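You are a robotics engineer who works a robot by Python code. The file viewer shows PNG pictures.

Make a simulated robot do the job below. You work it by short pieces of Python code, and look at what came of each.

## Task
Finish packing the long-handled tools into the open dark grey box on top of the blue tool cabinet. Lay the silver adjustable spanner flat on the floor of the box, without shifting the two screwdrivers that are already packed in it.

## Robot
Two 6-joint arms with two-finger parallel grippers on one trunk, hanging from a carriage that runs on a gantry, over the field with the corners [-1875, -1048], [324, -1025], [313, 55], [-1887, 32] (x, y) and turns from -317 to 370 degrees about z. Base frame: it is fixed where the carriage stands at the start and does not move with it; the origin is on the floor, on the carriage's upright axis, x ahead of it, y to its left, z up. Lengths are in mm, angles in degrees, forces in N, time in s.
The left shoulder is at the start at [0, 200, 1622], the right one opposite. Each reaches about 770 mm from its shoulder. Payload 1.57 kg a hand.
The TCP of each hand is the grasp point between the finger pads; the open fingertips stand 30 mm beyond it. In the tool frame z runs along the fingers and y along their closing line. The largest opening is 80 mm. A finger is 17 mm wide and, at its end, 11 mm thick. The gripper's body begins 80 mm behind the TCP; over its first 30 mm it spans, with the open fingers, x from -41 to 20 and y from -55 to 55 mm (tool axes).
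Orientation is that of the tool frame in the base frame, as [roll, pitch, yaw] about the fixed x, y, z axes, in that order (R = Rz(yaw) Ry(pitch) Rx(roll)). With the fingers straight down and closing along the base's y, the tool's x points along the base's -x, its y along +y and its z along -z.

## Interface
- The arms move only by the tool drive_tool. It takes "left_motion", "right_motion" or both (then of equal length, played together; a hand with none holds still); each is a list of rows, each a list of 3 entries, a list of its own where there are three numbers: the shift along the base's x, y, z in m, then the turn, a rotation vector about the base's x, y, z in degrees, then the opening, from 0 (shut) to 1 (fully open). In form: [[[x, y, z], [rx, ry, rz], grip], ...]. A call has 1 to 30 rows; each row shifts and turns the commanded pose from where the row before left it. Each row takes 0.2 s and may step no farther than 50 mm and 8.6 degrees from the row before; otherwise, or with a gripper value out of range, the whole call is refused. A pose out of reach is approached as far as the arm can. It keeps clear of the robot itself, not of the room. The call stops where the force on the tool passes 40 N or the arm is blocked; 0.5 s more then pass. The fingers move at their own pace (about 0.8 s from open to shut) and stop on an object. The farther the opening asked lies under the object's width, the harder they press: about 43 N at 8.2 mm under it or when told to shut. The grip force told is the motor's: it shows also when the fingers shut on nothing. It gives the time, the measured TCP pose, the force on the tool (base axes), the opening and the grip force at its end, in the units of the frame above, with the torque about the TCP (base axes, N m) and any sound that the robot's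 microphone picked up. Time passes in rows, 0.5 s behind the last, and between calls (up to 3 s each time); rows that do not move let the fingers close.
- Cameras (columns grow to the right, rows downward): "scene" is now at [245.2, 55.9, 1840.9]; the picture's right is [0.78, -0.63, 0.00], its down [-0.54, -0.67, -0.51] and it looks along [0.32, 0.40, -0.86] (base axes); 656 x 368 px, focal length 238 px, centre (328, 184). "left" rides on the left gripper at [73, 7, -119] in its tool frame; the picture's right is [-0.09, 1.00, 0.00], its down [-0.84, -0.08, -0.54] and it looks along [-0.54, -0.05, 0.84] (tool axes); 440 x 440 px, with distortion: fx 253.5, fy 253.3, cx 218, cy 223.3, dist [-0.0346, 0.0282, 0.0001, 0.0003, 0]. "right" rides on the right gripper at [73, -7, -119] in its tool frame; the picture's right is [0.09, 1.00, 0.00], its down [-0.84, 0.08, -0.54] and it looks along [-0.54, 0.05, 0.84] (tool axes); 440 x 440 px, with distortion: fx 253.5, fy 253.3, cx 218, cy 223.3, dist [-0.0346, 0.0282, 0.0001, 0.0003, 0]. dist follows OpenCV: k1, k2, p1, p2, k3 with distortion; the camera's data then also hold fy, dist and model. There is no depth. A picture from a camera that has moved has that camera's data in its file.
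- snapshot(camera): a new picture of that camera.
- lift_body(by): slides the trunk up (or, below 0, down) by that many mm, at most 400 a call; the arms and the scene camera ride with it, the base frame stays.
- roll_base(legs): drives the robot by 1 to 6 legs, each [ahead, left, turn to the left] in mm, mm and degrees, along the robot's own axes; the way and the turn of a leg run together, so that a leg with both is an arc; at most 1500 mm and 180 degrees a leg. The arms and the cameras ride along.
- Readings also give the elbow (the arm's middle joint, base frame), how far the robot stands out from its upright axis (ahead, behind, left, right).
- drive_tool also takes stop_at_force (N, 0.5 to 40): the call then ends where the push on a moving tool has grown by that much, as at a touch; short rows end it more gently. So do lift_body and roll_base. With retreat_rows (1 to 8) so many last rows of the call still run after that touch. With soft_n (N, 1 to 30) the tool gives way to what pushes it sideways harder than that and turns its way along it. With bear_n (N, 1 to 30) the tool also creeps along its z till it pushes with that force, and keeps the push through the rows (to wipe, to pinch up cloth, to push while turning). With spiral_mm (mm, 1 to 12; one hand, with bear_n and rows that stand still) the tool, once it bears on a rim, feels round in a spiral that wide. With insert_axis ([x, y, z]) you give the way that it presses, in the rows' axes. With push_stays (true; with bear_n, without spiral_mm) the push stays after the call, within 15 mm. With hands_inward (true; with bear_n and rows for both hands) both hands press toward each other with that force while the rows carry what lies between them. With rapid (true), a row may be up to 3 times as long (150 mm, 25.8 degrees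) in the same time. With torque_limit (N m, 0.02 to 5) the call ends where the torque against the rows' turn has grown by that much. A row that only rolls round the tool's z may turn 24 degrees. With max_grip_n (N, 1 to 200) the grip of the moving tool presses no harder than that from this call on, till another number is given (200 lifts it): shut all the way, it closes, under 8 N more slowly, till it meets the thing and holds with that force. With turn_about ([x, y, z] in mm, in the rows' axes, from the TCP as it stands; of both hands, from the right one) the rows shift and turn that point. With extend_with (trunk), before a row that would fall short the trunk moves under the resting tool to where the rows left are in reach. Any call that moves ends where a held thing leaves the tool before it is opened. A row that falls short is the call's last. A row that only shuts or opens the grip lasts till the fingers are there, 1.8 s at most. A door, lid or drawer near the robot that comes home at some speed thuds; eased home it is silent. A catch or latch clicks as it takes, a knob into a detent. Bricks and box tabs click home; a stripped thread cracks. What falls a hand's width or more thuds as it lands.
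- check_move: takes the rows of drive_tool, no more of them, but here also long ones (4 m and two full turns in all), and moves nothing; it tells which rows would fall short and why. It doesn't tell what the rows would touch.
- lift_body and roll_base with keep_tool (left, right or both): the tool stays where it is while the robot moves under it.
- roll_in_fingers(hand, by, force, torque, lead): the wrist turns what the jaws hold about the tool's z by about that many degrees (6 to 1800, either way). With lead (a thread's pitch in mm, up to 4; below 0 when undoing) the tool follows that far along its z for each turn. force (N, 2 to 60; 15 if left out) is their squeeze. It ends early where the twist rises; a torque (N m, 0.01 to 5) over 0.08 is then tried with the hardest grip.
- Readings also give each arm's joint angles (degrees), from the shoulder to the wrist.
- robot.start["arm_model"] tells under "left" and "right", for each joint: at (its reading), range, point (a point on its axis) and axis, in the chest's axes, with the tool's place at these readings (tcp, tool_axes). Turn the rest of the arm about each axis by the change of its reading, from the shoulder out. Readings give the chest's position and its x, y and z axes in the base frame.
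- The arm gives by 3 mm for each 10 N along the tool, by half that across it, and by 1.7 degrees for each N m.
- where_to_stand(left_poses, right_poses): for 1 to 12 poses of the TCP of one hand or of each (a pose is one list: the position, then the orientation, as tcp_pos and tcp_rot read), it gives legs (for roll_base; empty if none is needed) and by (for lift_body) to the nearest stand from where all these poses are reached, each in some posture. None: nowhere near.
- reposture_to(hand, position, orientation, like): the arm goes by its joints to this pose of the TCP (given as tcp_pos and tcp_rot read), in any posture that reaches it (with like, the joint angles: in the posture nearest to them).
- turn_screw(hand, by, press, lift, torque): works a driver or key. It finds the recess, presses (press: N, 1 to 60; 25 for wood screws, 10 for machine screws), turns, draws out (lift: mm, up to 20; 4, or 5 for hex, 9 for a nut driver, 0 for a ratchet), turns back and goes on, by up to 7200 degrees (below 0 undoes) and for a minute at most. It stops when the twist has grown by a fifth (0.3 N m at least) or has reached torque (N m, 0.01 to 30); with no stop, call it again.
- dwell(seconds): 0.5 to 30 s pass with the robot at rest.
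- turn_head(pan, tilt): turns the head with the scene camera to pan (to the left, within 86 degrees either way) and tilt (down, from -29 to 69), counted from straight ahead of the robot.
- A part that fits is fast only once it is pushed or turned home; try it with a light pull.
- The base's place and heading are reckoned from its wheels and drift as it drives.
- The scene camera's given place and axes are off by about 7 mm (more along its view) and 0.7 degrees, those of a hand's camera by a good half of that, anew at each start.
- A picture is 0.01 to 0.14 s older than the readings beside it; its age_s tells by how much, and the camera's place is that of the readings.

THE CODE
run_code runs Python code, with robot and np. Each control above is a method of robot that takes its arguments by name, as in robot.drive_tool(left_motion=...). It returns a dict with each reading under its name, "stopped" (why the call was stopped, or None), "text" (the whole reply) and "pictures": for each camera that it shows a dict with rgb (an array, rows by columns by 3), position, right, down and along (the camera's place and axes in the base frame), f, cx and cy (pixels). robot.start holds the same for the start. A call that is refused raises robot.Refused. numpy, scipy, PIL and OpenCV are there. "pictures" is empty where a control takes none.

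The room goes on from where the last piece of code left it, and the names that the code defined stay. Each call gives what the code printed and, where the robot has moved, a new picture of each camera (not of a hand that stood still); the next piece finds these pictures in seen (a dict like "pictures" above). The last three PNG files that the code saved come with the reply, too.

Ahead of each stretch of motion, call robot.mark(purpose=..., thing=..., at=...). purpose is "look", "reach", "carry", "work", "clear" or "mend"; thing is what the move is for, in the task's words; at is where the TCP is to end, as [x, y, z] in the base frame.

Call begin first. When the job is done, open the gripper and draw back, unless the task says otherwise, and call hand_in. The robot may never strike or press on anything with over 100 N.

Request:
begin()

```text
The code runs in /workdir/runs/start0.
time_s: 0.0
left_tcp_pos: [228.8, 199.8, 999.6]
left_tcp_rot: [-180.0, 28.7, 180.0]
left_force: [-0.5, -0.4, 0.3]
left_moment: [0.03, 0.01, -0.01]
left_width: 80.0
left_grasp_force: 0.0
left_joint angles: [0.0, -20.9, 0.0, 85.7, 0.1, -36.0, -0.1]
left_elbow: [-77.3, 201.5, 1328.7]
right_tcp_pos: [332.3, -44.7, 999.8]
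right_tcp_rot: [-180.0, 0.1, 180.0]
right_force: [1.0, 0.3, 0.4]
right_moment: [0.0, 0.05, -0.01]
right_width: 80.1
right_grasp_force: 0.2
right_joint angles: [-24.9, 33.2, 0.0, 21.8, 0.0, -55.0, 24.9]
right_elbow: [177.4, -119.9, 1387.1]
trunk travel left (down, up): [-622.0, 14.0]
robot x, y, heading: [0.5, -0.8, 0.1]
stands out: [382.0, 136.0, 263.0, 283.0]
chest position: [0.6, -0.6, 1622.6]
chest axes: [[1.0, 0.0, 0.0], [0.0, 1.0, 0.0], [0.0, 0.0, 1.0]]
head pan, tilt: [51.0, 59.1]
at 0 s; pictures: scene, right, left
```

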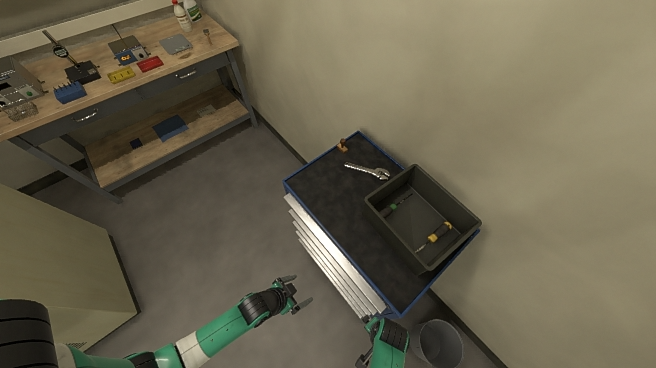

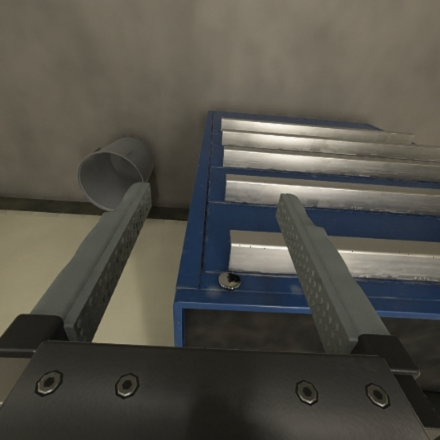

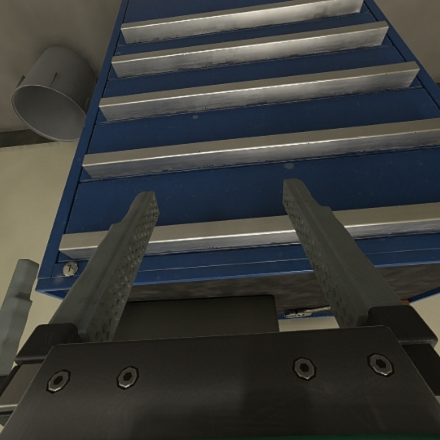

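```python
from PIL import Image
import cv2
S=robot.start
print(S.keys())
for k,v in S['pictures'].items():
    print(k,{a:b for a,b in v.items() if a!='rgb'})
print(S['arm_model'])
sc=S['pictures']['scene']
Image.fromarray(sc['rgb']).crop((270,110,500,330)).resize((1150,1100),Image.BICUBIC).save('a.png')
```

```text
dict_keys(['stopped', 'text', 'time_s', 'left_tcp_pos', 'left_tcp_rot', 'left_force', 'left_moment', 'left_width', 'left_grasp_force', 'left_joint angles', 'left_elbow', 'right_tcp_pos', 'right_tcp_rot', 'right_force', 'right_moment', 'right_width', 'right_grasp_force', 'right_joint angles', 'right_elbow', 'trunk travel left (down, up)', 'robot x, y, heading', 'stands out', 'chest position', 'chest axes', 'head pan, tilt', 'pictures', 'arm_model'])
scene {'position': array([ 245.2,   55.9, 1840.9]), 'right': array([ 0.7772, -0.6293,  0.    ]), 'down': array([-0.5401, -0.6671, -0.5131]), 'along': array([ 0.3229,  0.3988, -0.8583]), 'f': 238.3, 'cx': 328.0, 'cy': 184.0, 'age_s': 0.035}
right {'position': array([ 259.6,  -51.3, 1118.9]), 'right': array([-9.020e-02,  9.959e-01,  4.000e-04]), 'down': array([0.8366, 0.0756, 0.5426]), 'along': array([ 0.5403,  0.0494, -0.84  ]), 'f': 253.5, 'cx': 218.0, 'cy': 223.3, 'fy': 253.3, 'dist': array([-0.0346,  0.0282,  0.0001,  0.0003,  0.    ]), 'model': 'radial', 'age_s': 0.037}
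left {'position': array([ 106.7,  207.4, 1069.6]), 'right': array([0.0813, 0.9957, 0.0447]), 'down': array([ 0.4732, -0.078 ,  0.8774]), 'along': array([ 0.8772, -0.0502, -0.4775]), 'f': 253.5, 'cx': 218.0, 'cy': 223.3, 'fy': 253.3, 'dist': array([-0.0346,  0.0282,  0.0001,  0.0003,  0.    ]), 'model': 'radial', 'age_s': 0.032}
{'left': {'at': [-0.01, -20.94, 0.0, 85.67, 0.06, -36.05, -0.05], 'range': [[-107.0, 107.0], [-66.0, 124.0], [0.0, 0.0], [2.0, 147.0], [-164.0, 164.0], [-55.0, 115.0], [-172.0, 172.0]], 'point': [[0.0, 199.6, 95.2], [0.0, 199.6, 0.0], [-32.5, 199.6, -84.8], [-77.1, 199.6, -294.8], [-23.3, 199.6, -357.2], [121.3, 199.6, -425.4], [154.9, 199.5, -486.8]], 'axis': [[0.0, 0.0, 1.0], [-0.0001, -1.0, 0.0], [0.0, 0.0, 0.0], [-0.0001, -1.0, 0.0], [-0.9043, 0.0001, 0.4269], [0.0004, -1.0, 0.001], [-0.4799, 0.0007, 0.8773]], 'slides': [False, False, False, False, False, False, False], 'tcp': [229.3, 199.4, -622.8], 'tool_axes': [[-0.8773, 0.0001, -0.4799], [0.0004, 1.0, -0.0005], [0.4799, -0.0007, -0.8773]]}, 'right': {'at': [-24.88, 33.19, 0.0, 21.81, -0.01, -55.0, 24.88], 'range': [[-107.0, 107.0], [-66.0, 124.0], [0.0, 0.0], [2.0, 147.0], [-164.0, 164.0], [-55.0, 115.0], [-172.0, 172.0]], 'point': [[0.0, -199.6, 95.2], [0.0, -199.6, 0.0], [45.1, -178.6, -76.0], [175.8, -118.0, -235.2], [214.3, -100.2, -305.7], [333.1, -45.1, -397.4], [333.1, -45.1, -467.4]], 'axis': [[0.0, 0.0, -1.0], [0.4208, -0.9072, 0.0], [0.0, 0.0, 0.0], [0.4208, -0.9072, 0.0], [0.7431, 0.3447, -0.5735], [0.4208, -0.9071, 0.0001], [0.0001, -0.0001, -1.0]], 'slides': [False, False, False, False, False, False, False], 'tcp': [333.1, -45.1, -622.4], 'tool_axes': [[-1.0, 0.0, -0.0001], [0.0, 1.0, -0.0001], [0.0001, -0.0001, -1.0]]}}
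at 0 s; pictures: a.png
```

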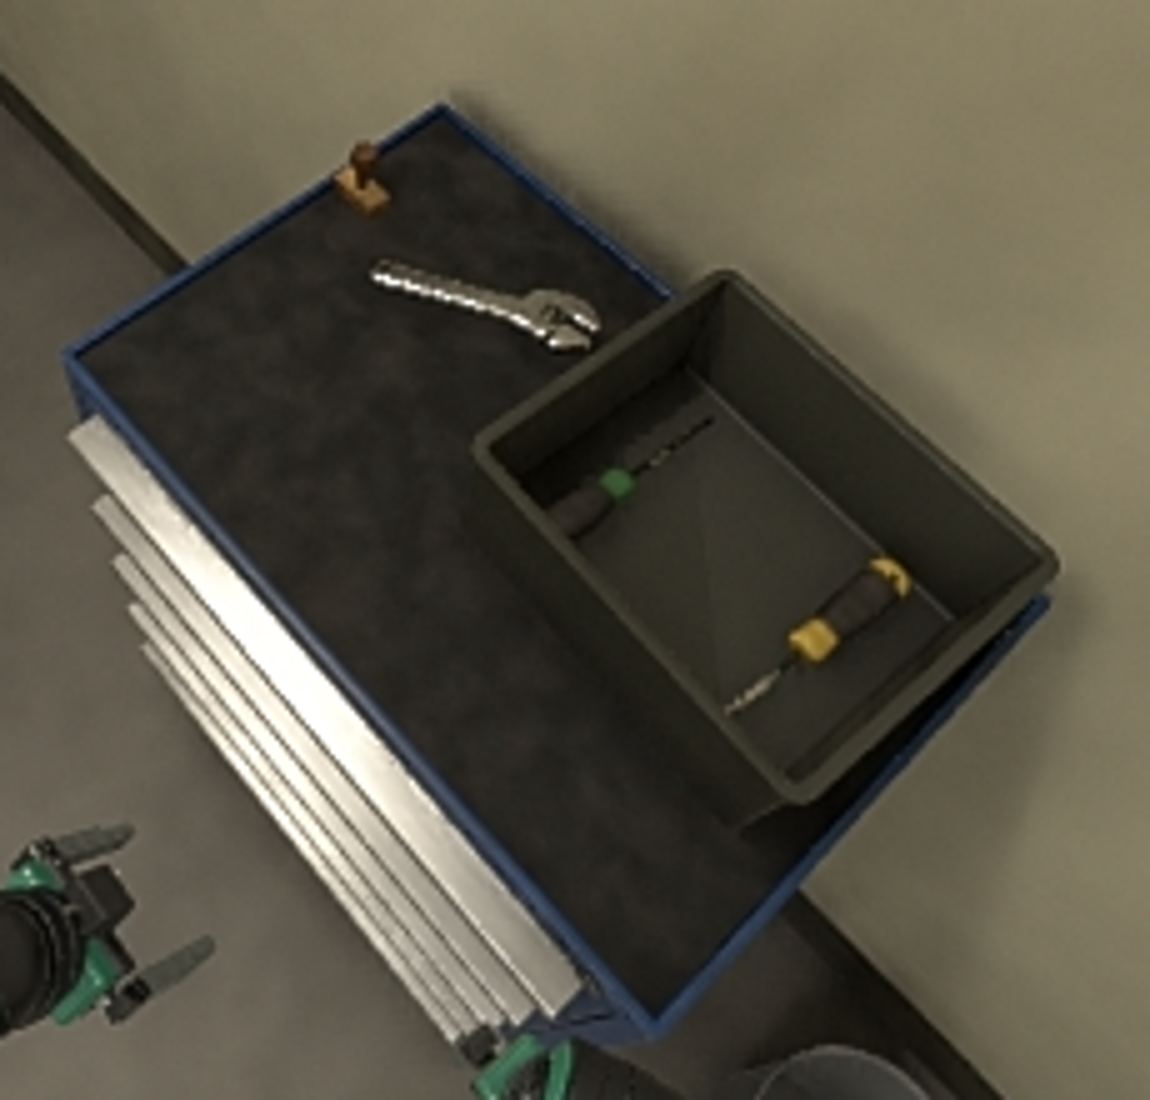

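```python
def ray(c,u,v):
    fx=c['f'];fy=c.get('fy',fx)
    if 'dist' in c:
        K=np.array([[fx,0,c['cx']],[0,fy,c['cy']],[0,0,1.]])
        x,y=cv2.undistortPoints(np.array([[[u,v]]],float),K,np.array(c['dist'],float))[0,0]
    else:
        x=(u-c['cx'])/fx;y=(v-c['cy'])/fy
    d=np.array(c['along'])+x*np.array(c['right'])+y*np.array(c['down'])
    return np.array(c['position'],float),d/np.linalg.norm(d)
def onz(c,u,v,z):
    p,d=ray(c,u,v);return p+d*(z-p[2])/d[2]
def proj(c,P):
    P=np.atleast_2d(P)-c['position']
    X=np.stack([P@c['right'],P@c['down'],P@c['along']],1)
    K=np.array([[c['f'],0,c['cx']],[0,c.get('fy',c['f']),c['cy']],[0,0,1.]])
    return cv2.projectPoints(X.astype(float),np.zeros(3),np.zeros(3),K,np.array(c.get('dist',np.zeros(5)),float))[0][:,0]
def tri(obs):
    A=np.zeros((3,3));b=np.zeros(3);R=[]
    for c,u,v in obs:
        p,d=ray(c,u,v);M=np.eye(3)-np.outer(d,d);A+=M;b+=M@p;R.append((p,M))
    X=np.linalg.solve(A,b)
    return X.round(1),[round(float(np.linalg.norm(M@(X-p))),1) for p,M in R]
def crop(c,box,s,name,gain=1):
    im=Image.fromarray(np.clip(255*(c['rgb']/255.)**(1/gain),0,255).astype('uint8')).crop(box)
    im.resize((im.width*s,im.height*s),Image.BICUBIC).save(name)
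L0=S['pictures']['left'];R0=S['pictures']['right']
print(tri([(sc,400.5,316),(R0,174,303),(L0,36,290)]))
print(tri([(sc,387.5,307),(R0,229,281),(L0,69,269)]))
crop(L0,(0,220,440,380),3,'a.png',1.5)
crop(R0,(140,200,440,380),4,'b.png',1.5)
```

```text
(array([441.4, -71.3, 971.5]), [4.2, 2.2, 2.1])
(array([434.1, -25.8, 947. ]), [0.7, 0.8, 1.1])
at 0 s; pictures: a.png, b.png
```

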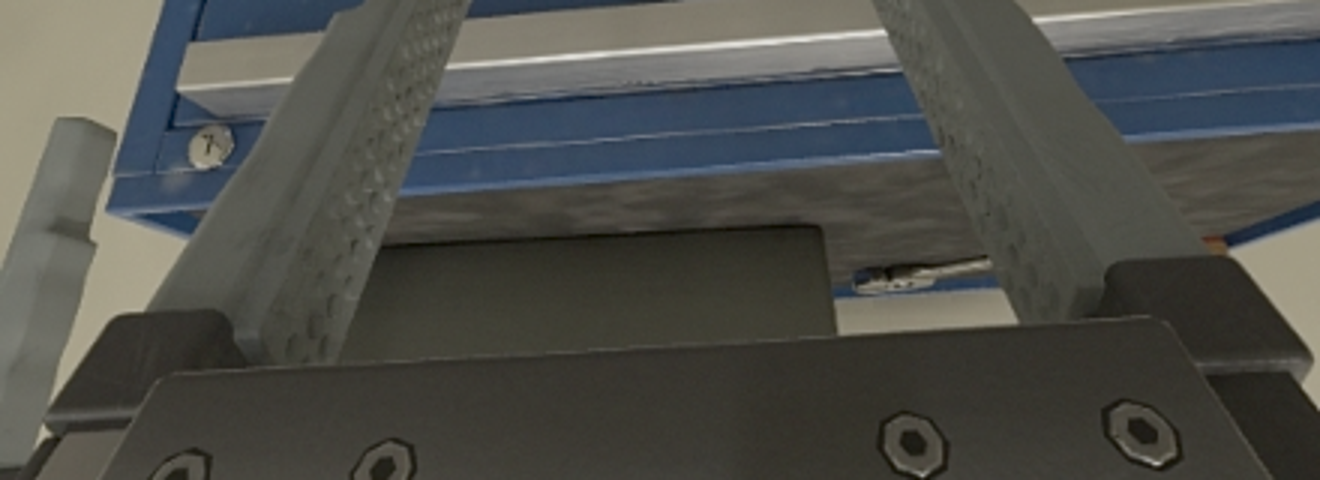

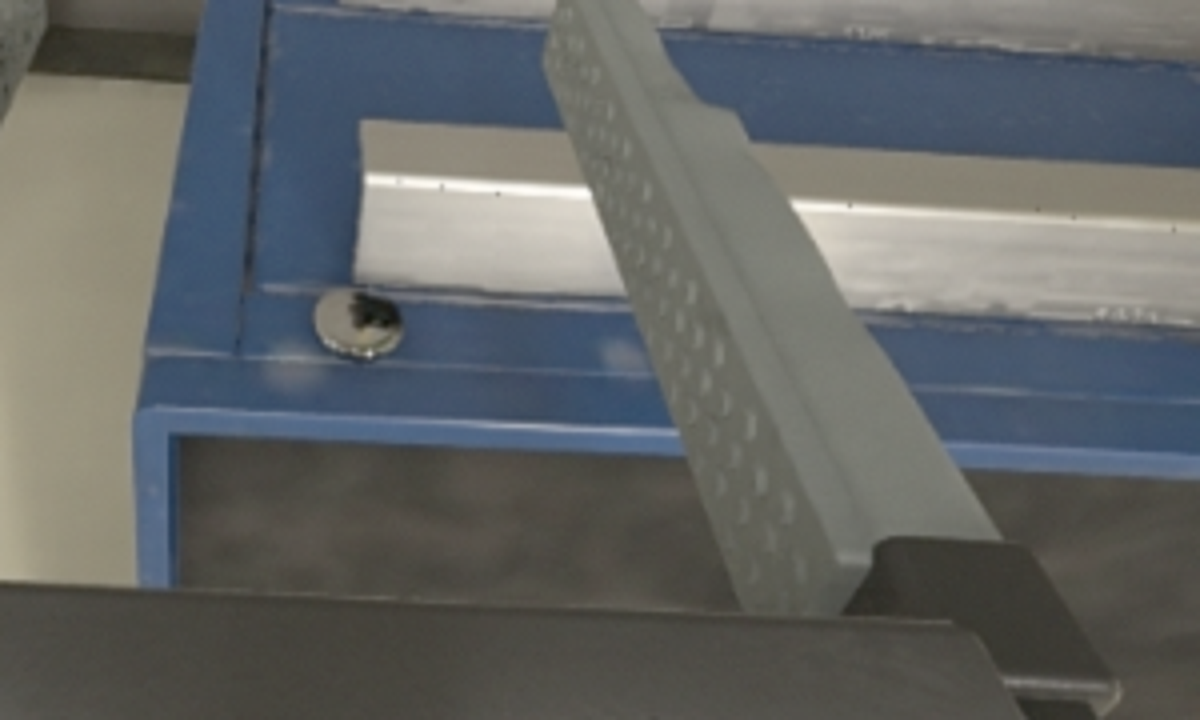

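```python
def sp(x,y): return (270+(x+.5)/5-.5,110+(y+.5)/5-.5)
print('head',tri([(sc,*sp(572,330)),(L0,880/3,220+282/3)]))
for n,(x,y),z in [('cab FR',(655,1035),972),('cab FL',(66,354),972),('cab BL',(443,102),972),('cab BR',(1050,600),972),
 ('sp handle end',(372,270),965),('sp neck',(520,308),965),('sp head',(560,320),965),('jaw1',(600,325),965),('jaw2',(590,347),965),('stamp',(362,192),965),
 ('box bottom FR',(742,828),960),('floor BL',(688,365),962),('floor BR',(950,620),962),
 ('green tip',(714,420),968),('green collar',(617,484),975),('green h',(560,520),975),('yel end',(900,570),975),('yel collar',(812,640),975),('yel tip',(725,712),968)]:
    print(n,onz(sc,*sp(x,y),z).round())
for z in (1080,1100,1120,1140):
    print(z,[onz(sc,*sp(*p),z).round()[:2] for p in [(468,445),(725,265),(1065,562),(795,812)]])
for z in (955,960,965): print(onz(L0,822/3,220+226/3,z),onz(L0,390/3,220+245/3,z))
```

```text
head (array([785.6, 342.6, 975.1]), [3.8, 3.8])
cab FR [442. -69. 972.]
cab FL [433. 596. 972.]
cab BL [882. 607. 972.]
cab BR [894. -61. 972.]
sp handle end [698. 501. 965.]
sp neck [773. 387. 965.]
sp head [791. 356. 965.]
jaw1 [815. 330. 965.]
jaw2 [792. 320. 965.]
stamp [750. 575. 965.]
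box bottom FR [587. -23. 960.]
floor BL [846. 255. 962.]
floor BR [828. -24. 962.]
green tip [818. 204. 968.]
green collar [708. 213. 975.]
green h [650. 220. 975.]
yel end [823.  25. 975.]
yel collar [726.  33. 975.]
yel tip [637.  38. 968.]
1080 [array([591., 283.]), array([858., 271.]), array([845., -38.]), array([573., -26.])]
1100 [array([582., 277.]), array([842., 266.]), array([829., -35.]), array([564., -24.])]
1120 [array([573., 271.]), array([826., 260.]), array([813., -33.]), array([556., -22.])]
1140 [array([564., 265.]), array([809., 254.]), array([798., -30.]), array([547., -20.])]
[650.51123746 285.67580788 955.        ] [625.71659467 -12.6944925  955.        ]
[626.78474368 282.26063302 960.        ] [603.07189159  -3.09176595 960.        ]
[603.0582499  278.84545815 965.        ] [580.42718851   6.5109606  965.        ]
at 0 s; pictures: none, as the robot has not moved
```

```python
from scipy.spatial.transform import Rotation as Rot, Slerp
from scipy.optimize import least_squares
AM=S['arm_model']['left']
def fk(q,full=False):
    R=np.eye(3);t=np.zeros(3);pts=[]
    for i in range(7):
        a=np.array(AM['axis'][i]);p=np.array(AM['point'][i]);pts.append(R@p+t)
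        if not a.any(): continue
        Ri=Rot.from_rotvec(a/np.linalg.norm(a)*np.radians(q[i]-AM['at'][i])).as_matrix()
        t=R@(p-Ri@p)+t;R=R@Ri
    out=(R@np.array(AM['tcp'])+t,R@np.array(AM['tool_axes']).T)
    return out+(pts,) if full else out
def Rz(a): return Rot.from_euler('z',a,degrees=True).as_matrix()
def toolR(az,lean):
    # tool x (camera side) toward azimuth az, fingers leaning toward az by lean
    l=np.radians(lean);x=np.array([np.cos(l),0,np.sin(l)]);z=np.array([np.sin(l),0,-np.cos(l)])
    return Rz(az)@np.stack([x,np.cross(z,x),z],1)
rng=np.array(AM['range']);idx=[0,1,3,4,5,6]
def ik(P,R,base,H,q0,freeH=None):
    def f(v):
        q=np.zeros(7);q[idx]=v[:6];h=v[6] if freeH else H
        p,r=fk(q);p=Rz(base[2])@p+[base[0],base[1],h];r=Rz(base[2])@r
        return np.r_[p-P,300*Rot.from_matrix(r@R.T).as_rotvec(),0.002*(h-H)]
    lo=list(rng[idx,0]);hi=list(rng[idx,1]);v0=list(np.clip(np.array(q0,float)[idx],rng[idx,0]+.01,rng[idx,1]-.01))
    if freeH: lo.append(freeH[0]);hi.append(freeH[1]);v0.append(np.clip(H,freeH[0]+.1,freeH[1]-.1))
    s=least_squares(f,v0,bounds=(lo,hi));q=np.zeros(7);q[idx]=s.x[:6]
    return q,(s.x[6] if freeH else H),np.linalg.norm(s.fun[:6])
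np.set_printoptions(suppress=True,precision=1,linewidth=160)
def eul(R): return Rot.from_matrix(R).as_euler('xyz',degrees=True)
for h in (-35,-45,-55):
  for t0 in (16,20,24):
    b=(305,48,h)
    Rp=toolR(121,t0);Pp=np.array([753,410,967.])-30*Rp[:,2]
    Rq=toolR(-2,t0);Pq=np.array([715,122,970.])-30*Rq[:,2]
    print(h,t0,'pick',*ik(Pp,Rp,b,1622,[70,30,0,20,0,-50,-80],(1400,1636)))
    print('      place',*ik(Pq,Rq,b,1622,[30,0,0,60,0,-50,-150],(1400,1636)))
    print('      place',*ik(Pq,Rq,b,1622,[30,0,0,60,0,-50,150],(1400,1636)))
for dz in (-10,-30,-60,-100,12,30):
    print(dz,robot.check_move(right_motion=[[[0,0,dz/1000],[0,0,0],1]])['text'])
Rp=toolR(121,20);Rq=toolR(-2,20)
print(robot.where_to_stand(left_poses=[[758,401,995,*eul(Rp)],[705,122,998,*eul(Rq)]])['text'])
crop(sc,(220,250,440,368),6,'a.png',1.4)
```

```text
-35 16 pick [ 55.5  44.1   0.    6.3 -19.3 -55.  -67.7] 1582.0250602024207 0.0004779441357362518
      place [  13.9   -0.3    0.    70.3   -6.3  -55.  -157.9] 1630.0177413613226 4.095349276382503e-05
      place [ 30.   -0.6   0.   65.8  10.2 -48.7 172. ] 1635.9999999999995 60.72662847499118
-35 20 pick [ 53.2  46.3   0.    2.  -23.9 -55.  -62.3] 1573.0900341467038 2.3043940766804663
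      place [  12.5   -3.7    0.    74.7   -8.7  -52.5 -155.3] 1622.0000000004302 1.0102397832319009e-11
      place [ 29.6  -3.3   0.   67.3  10.6 -43.5 172. ] 1635.9999999999998 59.143355625523675
-35 24 pick [ 51.4  45.4   0.    2.  -27.9 -55.  -58. ] 1574.5306994109767 12.198731212356988
      place [  10.9   -5.9    0.    75.2  -12.   -47.5 -151.5] 1622.0 3.2782261273878313e-13
      place [ 29.   -5.6   0.   67.9  11.1 -37.6 172. ] 1635.9999999999964 57.45530223922244
-45 16 pick [ 70.1  38.6   0.   13.1 -19.6 -55.  -72.3] 1600.0983155954946 0.00014300724986771507
      place [  27.    -6.5    0.    76.8   -5.3  -55.  -161.5] 1630.6067680711333 4.65915943194518e-05
      place [ 42.4  -7.    0.   73.9   8.6 -50.6 172. ] 1635.9999999999673 49.050481508195894
-45 20 pick [ 67.6  41.1   0.    8.3 -24.4 -55.  -66.4] 1591.5185416600457 0.00021936425926634748
      place [  25.6   -9.8    0.    80.8   -7.5  -52.1 -159. ] 1622.0000000096568 6.2082454570215175e-12
      place [ 42.   -9.5   0.   74.8   9.  -44.9 172. ] 1635.9999999999923 47.31815922030787
-45 24 pick [ 65.1  44.5   0.    2.  -29.2 -55.  -60.4] 1578.8490706592972 0.09825449720988919
      place [  24.   -12.     0.    80.9  -10.5  -46.6 -155.2] 1622.0000000002037 1.3560185809742685e-12
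      place [ 41.4 -11.6   0.   74.8   9.4 -38.8 172. ] 1635.999999999998 45.56832277994232
-55 16 pick [ 85.3  36.9   0.   14.4 -20.1 -53.3 -76.9] 1607.258814933092 9.185313214147733e-05
      place [  42.8  -12.1    0.    82.8   -3.4  -55.  -168.3] 1627.510814583674 3.157745240203866e-05
      place [ 55.1 -11.8   0.   79.3   6.5 -51.4 172. ] 1635.9999999946087 33.03239592570593
-55 20 pick [ 82.7  37.2   0.   14.  -24.6 -55.  -71.7] 1601.1938637079409 0.0004045825520836934
      place [  41.8  -15.     0.    85.2   -4.9  -50.6 -166.3] 1622.0000000002397 1.8538375667296502e-12
      place [ 54.7 -14.2   0.   79.8   6.9 -45.5 172. ] 1635.9999999955292 31.18111053013409
-55 24 pick [ 80.2  39.7   0.    8.9 -29.6 -55.  -65.6] 1592.4290020339201 0.00020693261885381097
      place [  40.5  -17.2    0.    85.    -7.2  -44.5 -163.5] 1622.000000000001 2.923678049228715e-13
      place [ 54.2 -16.2   0.   79.4   7.3 -39.1 172. ] 1635.999999996376 29.357322832794743
-10 right hand would fall short: row 1 (row 1: the arm is stretched; short by 8.0 mm and 0.0 degrees; no clear posture reaches the last pose from here; with extend_with the robot looks for a place from which the rows are in reach)
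-30 right hand would fall short: row 1 (row 1: the arm is stretched; short by 28.0 mm and 0.0 degrees; no clear posture reaches the last pose from here; with extend_with the robot looks for a place from which the rows are in reach)
-60 right hand would fall short: row 1 (row 1: the arm is stretched; short by 58.0 mm and 0.0 degrees; no clear posture reaches the last pose from here; with extend_with the robot looks for a place from which the rows are in reach)
-100 right hand would fall short: row 1 (row 1: the arm is stretched; short by 98.0 mm and 0.0 degrees; the last pose is in reach with the trunk moved by -100.0 mm; with extend_with the robot looks for a place from which the rows are in reach)
12 right hand would fall short: row 1 (row 1: joint 5 at its end (1 is at the shoulder); short by 11.0 mm and 0.0 degrees; no clear posture reaches the last pose from here; it does with the tool turned by [21.0, -21.0, 0.0] degrees about the base axes; with extend_with the robot looks for a place from which the rows are in reach)
30 right hand would fall short: row 1 (row 1: joint 5 at its end (1 is at the shoulder); short by 30.0 mm and 0.0 degrees; no clear posture reaches the last pose from here; it does with the tool turned by [21.0, -21.0, 0.0] degrees about the base axes; with extend_with the robot looks for a place from which the rows are in reach)
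legs: None
by: None
at 0 s; pictures: scene, a.png
```

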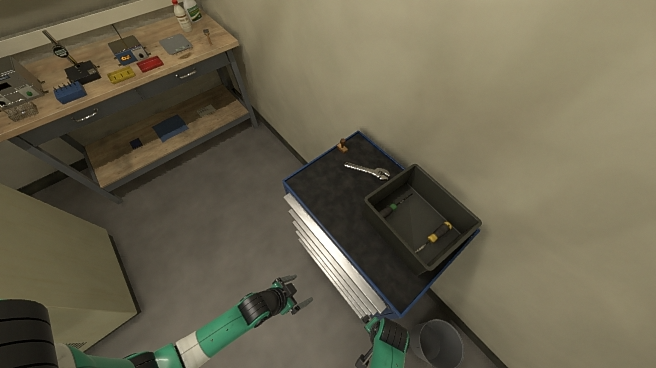

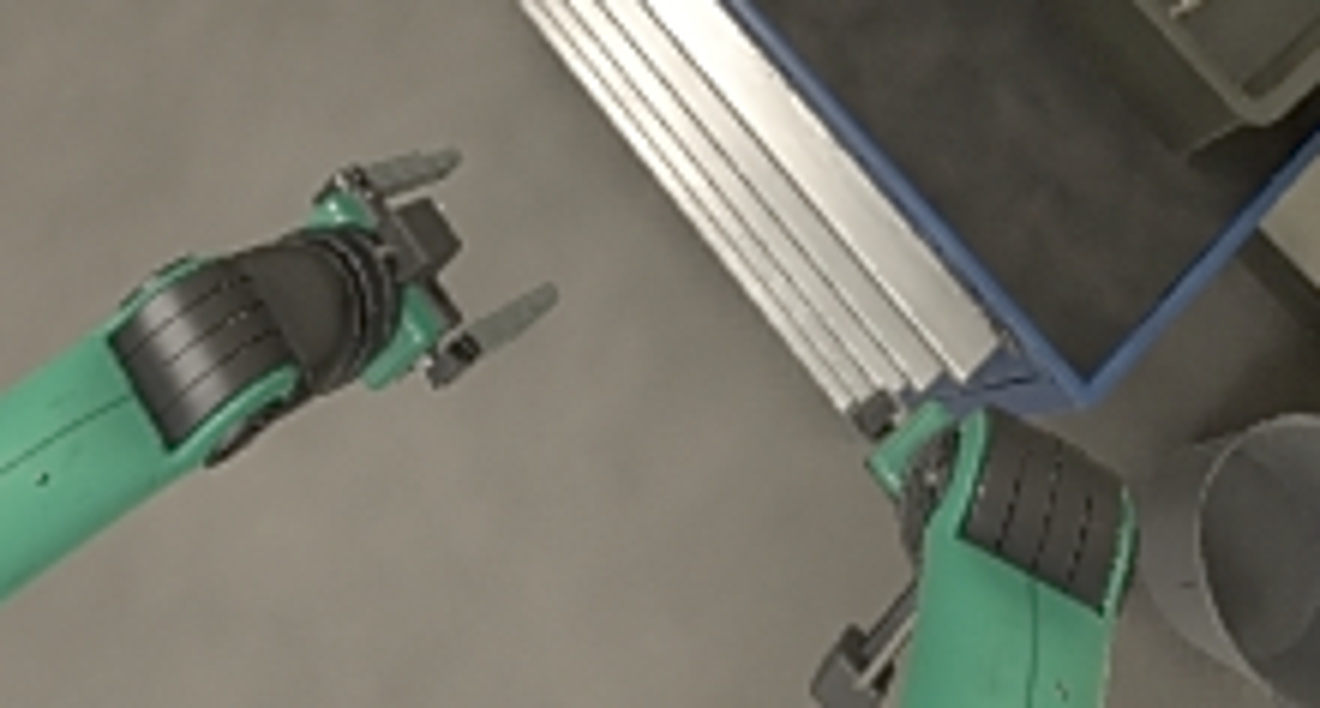

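```python
for p in [(107,230),(138,312),(85,352),(120,203),(255,125),(305,163),(500,365)]: print(p,onz(sc,*p,0))
for z in (600,900,1200,1500): print(z,onz(sc,0,184,z))
t0=18
Rp=toolR(121,t0);Pp=np.array([755,408,966.])-30*Rp[:,2]
Rq=toolR(-1,t0);Pq=np.array([712,122,969.])-30*Rq[:,2]
for h in (-50,-53,-56):
    b=(309,51,h)
    print(h,*ik(Pp,Rp,b,1622,[70,30,0,20,0,-50,-80],(1400,1636)))
    print('  ',*ik(Pq,Rq,b,1635,[30,0,0,60,0,-50,-150]))
print(robot.where_to_stand(left_poses=[[*Pp,*eul(Rp)]])['text'])
print(robot.where_to_stand(left_poses=[[*Pq,*eul(Rq)]])['text'])
crop(sc,(0,0,330,368),3,'a.png',1.4)
```

```text
(107, 230) [-720.4 1697.4    0. ]
(138, 312) [-707.6  936.2    0. ]
(85, 352) [-1038.    916.3     0. ]
(120, 203) [-570.7 1888.     0. ]
(255, 125) [ 795.4 1960.9   -0. ]
(305, 163) [ 914.2 1229.4   -0. ]
(500, 365) [ 943.8 -773.2    0. ]
600 [-834.6 1884.8  600. ]
900 [-573.5 1442.6  900. ]
1200 [-312.5 1000.5 1200. ]
1500 [ -51.4  558.3 1500. ]
-50 [ 75.8  36.8   0.   14.4 -22.1 -55.  -71.4] 1604.4169229444735 0.00011020813251149743
   [  31.9  -11.     0.    78.8   -6.7  -50.7 -159.5] 1635 2.212238409214031e-11
-53 [ 80.4  36.5   0.   14.4 -22.3 -54.2 -72.7] 1606.4277181540265 9.675689748209929e-05
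   [  36.9  -12.5    0.    80.1   -6.   -50.3 -161.7] 1635 1.838893643226158e-13
-56 [ 85.   36.3   0.   14.4 -22.6 -53.6 -74. ] 1607.6577184239866 8.863606475764194e-05
   [  42.1  -13.9    0.    81.3   -5.2  -49.9 -164.4] 1635 1.0207981885028709e-11
legs: [[303.4, 51.9, 0.0], [0.0, 0.0, -60.0]]
by: -200.0
legs: [[313.6, -0.7, 0.0], [0.0, 0.0, -60.0]]
by: 0.0
at 0 s; pictures: scene, a.png
```

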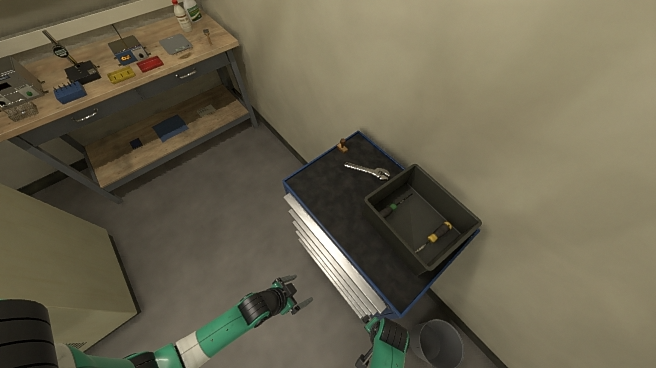

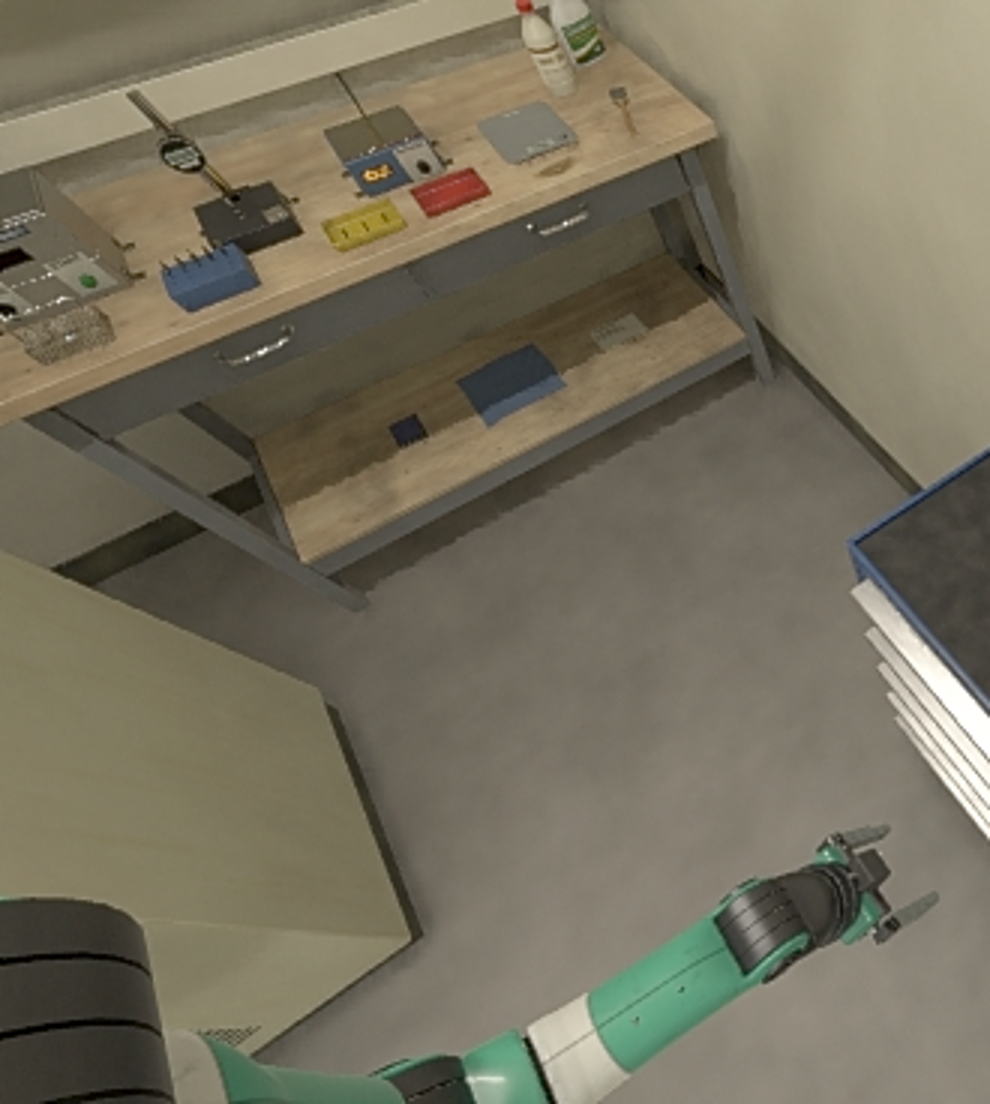

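```python
def pose(r): return np.array(r['left_tcp_pos'],float),Rot.from_euler('xyz',r['left_tcp_rot'],degrees=True).as_matrix()
def rows_from(start,poses,grips):
    P,R=start;rows=[]
    if np.isscalar(grips): grips=[grips]*len(poses)
    for (p,r),g in zip(poses,grips):
        rows.append([((p-P)/1000).tolist(),Rot.from_matrix(r@R.T).as_rotvec(degrees=True).tolist(),float(g)]);P,R=p,r
    return rows
def stats(rows): return len(rows),round(max(np.linalg.norm(r[0]) for r in rows)*1000,1),round(max(np.linalg.norm(r[1]) for r in rows),1)
def ease(n): s=np.arange(1,n+1)/n; return s*s*(3-2*s)
def wfk(q,base,H):
    p,r=fk(q);return Rz(base[2])@p+[base[0],base[1],H],Rot.from_matrix(Rz(base[2])@r).as_matrix()
q0=np.array(S['left_joint angles']);q1=np.array([80.4,33.8,0,21,-22,-55,-73])
ps=[wfk(q0+(q1-q0)*s,(0,0,0),1622.6) for s in ease(16)]
rows1=rows_from(pose(S),ps,0.7)
print(stats(rows1));print(np.array([p for p,_ in ps]))
print(robot.check_move(left_motion=rows1)['text'])
p,r=wfk(q1,(309,51,-53),1635.6);print(p,p+30*r[:,2]);print(r.round(3).tolist())
def leg(a,b):
    th=np.radians(b[2]-a[2]);d=Rz(-a[2])[:2,:2]@(np.array(b[:2],float)-a[:2])
    if abs(th)>1e-6:
        V=np.array([[np.sin(th),-(1-np.cos(th))],[1-np.cos(th),np.sin(th)]])/th;d=np.linalg.solve(V,d)
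    return [float(d[0]),float(d[1]),float(b[2]-a[2])]
print(leg((0,0,0),(120,40,-53)),leg((120,40,-53),(309,51,-53)))
```

```text
(16, np.float64(49.7), np.float64(5.2))
[[ 231.8  203.6  998.4]
 [ 236.4  215.9  993.5]
 [ 242.3  235.8  986.6]
 [ 247.4  263.2  979. ]
 [ 249.6  297.3  971.8]
 [ 246.4  336.8  966.1]
 [ 236.1  379.7  962.9]
 [ 217.6  423.4  962.7]
 [ 191.1  464.8  965.6]
 [ 158.   501.4  971.2]
 [ 120.9  531.1  979.1]
 [  83.1  553.1  988.1]
 [  48.4  567.8  997.2]
 [  20.2  576.4 1005.1]
 [   1.4  580.7 1010.5]
 [  -5.3  581.9 1012.5]]
every row is in reach
[ 770.5  405.4 1025.5] [767.1 414.  997. ]
[[-0.507, 0.854, -0.114], [0.807, 0.517, 0.287], [0.304, 0.054, -0.951]]
[92.81823752916051, 92.60771274685312, -53.0] [104.95804876521692, 157.5620766536109, 0.0]
at 0 s; pictures: scene
```

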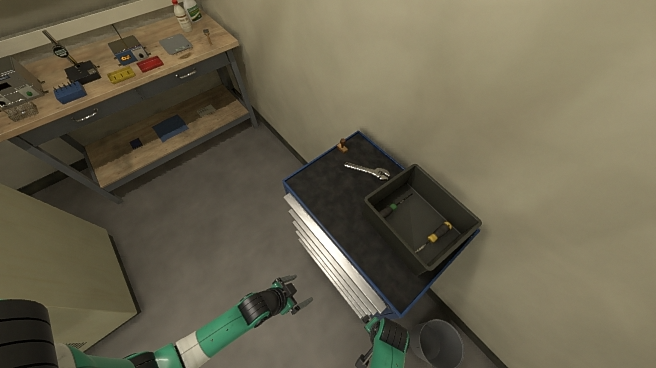

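```python
def ikpos(P,qref,base,H,margin=1.0,w=(1,1,1,1,1,1)):
    def f(v):
        q=np.zeros(7);q[idx]=v
        return np.r_[wfk(q,base,H)[0]-P,0.05*np.array(w)*(v-qref[idx])]
    lo=rng[idx,0]+margin;hi=rng[idx,1]-margin
    s=least_squares(f,np.clip(qref[idx],lo+.01,hi-.01),bounds=(lo,hi));q=np.zeros(7);q[idx]=s.x;return q
q1=np.array([81.3,33.8,0,21,-22,-54.5,-72.5])
Pa=pose(S)[0];Pb=wfk(q1,(0,0,0),1622.6)[0];Pm=np.array([190,440,1000.])
qs=[ikpos((1-s)**2*Pa+2*s*(1-s)*Pm+s*s*Pb,q0+(q1-q0)*s,(0,0,0),1622.6,0.5) for s in ease(17)]
ps=[wfk(q,(0,0,0),1622.6) for q in qs]
rows1=rows_from(pose(S),ps,0.7)
print(stats(rows1));print(np.array(qs))
ck=robot.check_move(left_motion=rows1)['text'];print(ck)
if 'every row' in ck and stats(rows1)[1]<50 and stats(rows1)[2]<8.6:
    robot.mark(purpose="reach",thing="silver adjustable spanner",at=[760,400,995])
    r=robot.lift_body(by=13);print(r['stopped'],r['chest position'])
    r=robot.drive_tool(left_motion=rows1);print(r['text'])
```

```text
(17, np.float64(39.9), np.float64(24.3))
[[  1.1 -21.1   0.   85.8  -0.3 -36.2  -0.8]
 [  3.9 -21.2   0.   86.1  -1.3 -36.7  -2.9]
 [  8.3 -21.3   0.   86.4  -2.8 -37.7  -6.1]
 [ 13.9 -21.    0.   86.7  -4.9 -39.1 -10.2]
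 [ 20.2 -20.2   0.   86.7  -7.4 -41.2 -15.2]
 [ 26.9 -18.5   0.   86.3 -10.3 -44.2 -20.8]
 [ 33.4 -15.7   0.   85.1 -13.3 -48.8 -26.8]
 [ 39.4 -11.5   0.   82.5 -16.6 -54.5 -33.1]
 [ 45.9  -8.9   0.   79.7 -20.  -54.5 -39.5]
 [ 51.8  -5.7   0.   76.  -23.5 -54.5 -45.8]
 [ 57.1  -2.    0.   71.5 -27.  -54.5 -51.8]
 [ 61.7   2.1   0.   66.  -30.7 -54.5 -57.4]
 [ 65.5   6.7   0.   59.5 -34.4 -54.5 -62.4]
 [ 75.1  37.8   0.   10.8 -23.2 -54.5 -66.5]
 [ 78.2  36.    0.   15.6 -23.2 -54.5 -69.7]
 [ 80.4  34.4   0.   19.4 -22.5 -54.5 -71.8]
 [ 81.3  33.8   0.   21.  -22.  -54.5 -72.5]]
left hand would fall short: row 14, 15, 16, 17 (row 14: joint 5 at its end (1 is at the shoulder); short by 26.0 mm and 23.0 degrees; another posture of the arm reaches the last pose; with extend_with the robot looks for a place from which the rows are in reach)
at 0 s; pictures: scene
```

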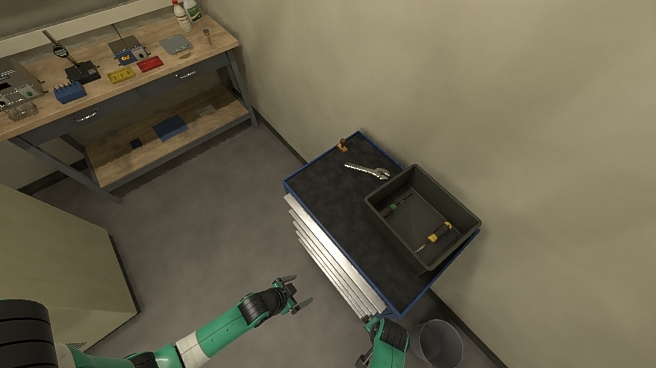

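```python
ps=[wfk(q0+(q1-q0)*s,(0,0,0),1622.6) for s in ease(17)]
rows1=rows_from(pose(S),ps,0.7)
ck=robot.check_move(left_motion=rows1)['text'];print(stats(rows1),ck)
if 'every row' in ck and stats(rows1)[1]<50 and stats(rows1)[2]<8.6:
    robot.mark(purpose="reach",thing="silver adjustable spanner",at=[760,400,995])
    r=robot.lift_body(by=13);print(r['stopped'],r['chest position'])
    r=robot.drive_tool(left_motion=rows1);print(r['text'])
```

```text
(17, np.float64(47.3), np.float64(4.8)) every row is in reach
None [-0.3, -0.3, 1635.2]
time_s: 4.9
left_tcp_pos: [-10.0, 582.7, 1025.6]
left_tcp_rot: [176.5, -17.4, 176.2]
left_force: [0.4, 0.9, -0.2]
left_moment: [0.02, -0.02, 0.02]
left_width: 55.9
left_grasp_force: 0.1
left_joint angles: [81.4, 34.3, 0.0, 19.8, -22.0, -54.0, -72.6]
left_elbow: [28.0, 398.8, 1403.6]
right_tcp_pos: [334.0, -44.8, 1012.5]
right_tcp_rot: [-180.0, 0.1, 180.0]
right_force: [1.0, 0.5, -0.7]
right_moment: [-0.04, -0.01, -0.04]
right_width: 80.1
right_grasp_force: 0.1
right_joint angles: [-24.9, 33.4, 0.0, 21.3, 0.0, -54.7, 24.8]
right_elbow: [174.0, -117.8, 1402.5]
left joints allow a turn about the tool's z of: [100.0, -240.0]
trunk travel left (down, up): [-635.0, 1.0]
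robot x, y, heading: [0.5, -0.8, 0.1]
stands out: [382.0, 94.0, 626.0, 283.0]
chest position: [-0.3, -0.3, 1635.2]
chest axes: [[1.0, 0.0, 0.0], [0.0, 1.0, 0.0], [0.0, 0.0, 1.0]]
head pan, tilt: [51.0, 59.1]
at 5 s; pictures: scene, right, left
```

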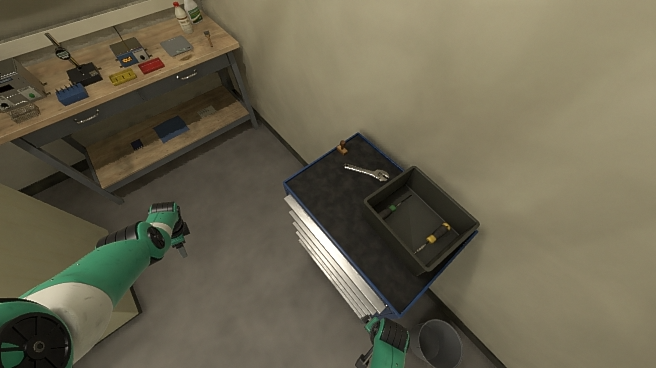

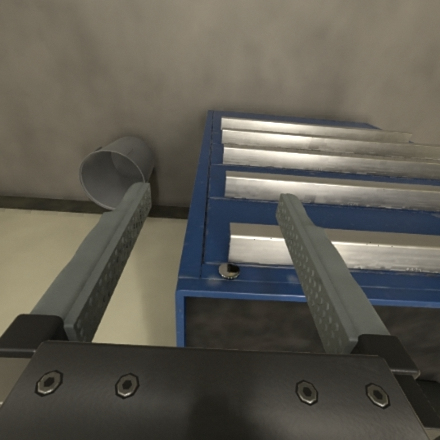

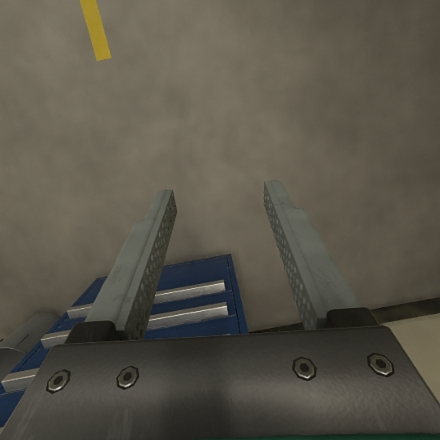

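```python
V1=dict(seen)
robot.mark(purpose="reach",thing="silver adjustable spanner",at=[760,400,995])
r=robot.roll_base(legs=[leg((0,0,0),(120,42,-53))]);print(r['text'])
```

```text
time_s: 7.7
left_tcp_pos: [578.1, 404.5, 1025.3]
left_tcp_rot: [176.4, -17.5, 123.5]
left_force: [-0.3, 0.0, 0.7]
left_moment: [-0.02, -0.01, 0.0]
left_width: 55.9
left_grasp_force: 0.1
left_joint angles: [81.3, 34.3, 0.0, 20.0, -22.0, -54.2, -72.5]
left_elbow: [453.4, 257.1, 1402.8]
right_tcp_pos: [287.3, -249.8, 1014.2]
right_tcp_rot: [179.9, 0.0, 127.3]
right_force: [0.0, -0.1, 0.4]
right_moment: [0.0, -0.02, -0.02]
right_width: 80.1
right_grasp_force: 0.0
right_joint angles: [-24.9, 33.4, 0.0, 21.3, 0.0, -54.7, 24.9]
right_elbow: [133.9, -169.2, 1402.4]
trunk travel left (down, up): [-635.0, 1.0]
robot x, y, heading: [120.8, 45.5, -52.7]
stands out: [382.0, 94.0, 626.0, 283.0]
chest position: [120.4, 42.1, 1636.3]
chest axes: [[0.6055, -0.7958, 0.0], [0.7958, 0.6055, -0.0001], [0.0001, 0.0, 1.0]]
head pan, tilt: [51.0, 59.1]
at 8 s; pictures: scene, right, left
```

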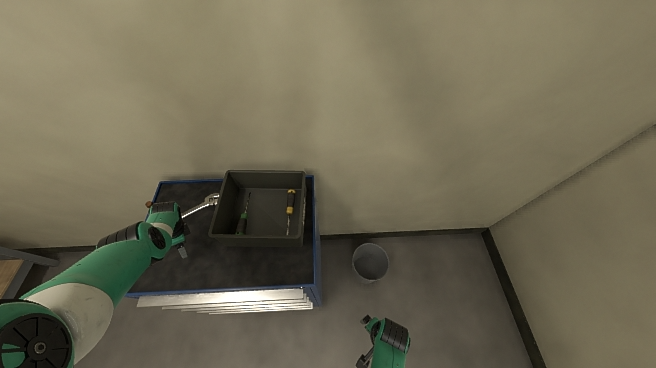

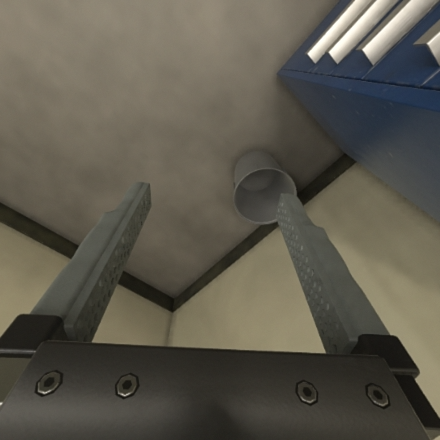

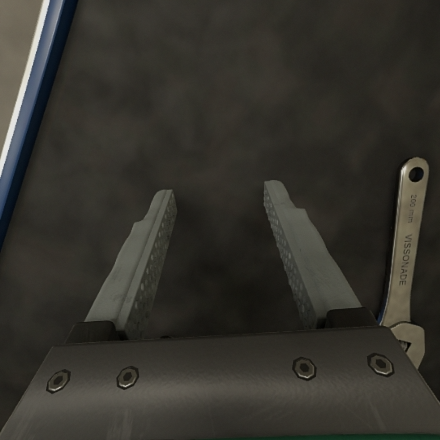

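```python
V2=dict(seen);r2=r
def ortho(c,z,x0,x1,y0,y1,s,name,gain=1.5,grid=20,pts=()):
    # picture: up = +x, left = +y
    xs=np.arange(x1,x0,-1/s);ys=np.arange(y1,y0,-1/s)
    X,Y=np.meshgrid(xs,ys,indexing='ij');P=np.stack([X.ravel(),Y.ravel(),np.full(X.size,z)],1)-c['position']
    a=P@c['along'];x=P@c['right']/a;y=P@c['down']/a
    k=c.get('dist',np.zeros(5));rr=x*x+y*y;f=1+k[0]*rr+k[1]*rr*rr
    u=c['cx']+c['f']*(x*f+2*k[2]*x*y+k[3]*(rr+2*x*x));v=c['cy']+c.get('fy',c['f'])*(y*f+k[2]*(rr+2*y*y)+2*k[3]*x*y)
    u[a<=0]=-10
    im=cv2.remap(c['rgb'],u.reshape(X.shape).astype('f4'),v.reshape(X.shape).astype('f4'),cv2.INTER_CUBIC)
    im=np.clip(255*(im/255.)**(1/gain),0,255).astype('uint8');ov=im.copy()
    for gx in range(int(np.ceil(x0/grid))*grid,x1,grid):
        j=int((x1-gx)*s);cv2.line(ov,(0,j),(im.shape[1],j),(0,255,255),1);cv2.putText(im,str(gx),(2,j-2),0,.4,(255,255,0))
    for gy in range(int(np.ceil(y0/grid))*grid,y1,grid):
        j=int((y1-gy)*s);cv2.line(ov,(j,0),(j,im.shape[0]),(0,255,255),1);cv2.putText(im,str(gy),(j+2,12),0,.4,(255,255,0))
    im=cv2.addWeighted(im,.82,ov,.18,0)
    for p in pts: cv2.circle(im,(int((y1-p[1])*s),int((x1-p[0])*s)),3,(255,0,0),-1)
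    if name: Image.fromarray(im).save(name)
    return im
ortho(V2['left'],968,660,840,300,540,4,'a.png')
ortho(V2['scene'],966,540,920,-80,540,2,'b.png')
crop(V2['scene'],(190,155,330,260),8,'c.png',1.6)
print(tri([(V2['left'],418,158),(sc,*sp(371,269))]))
```

```text
(array([700.9, 505.2, 963.3]), [2.2, 2.2])
at 8 s; pictures: a.png, b.png, c.png
```

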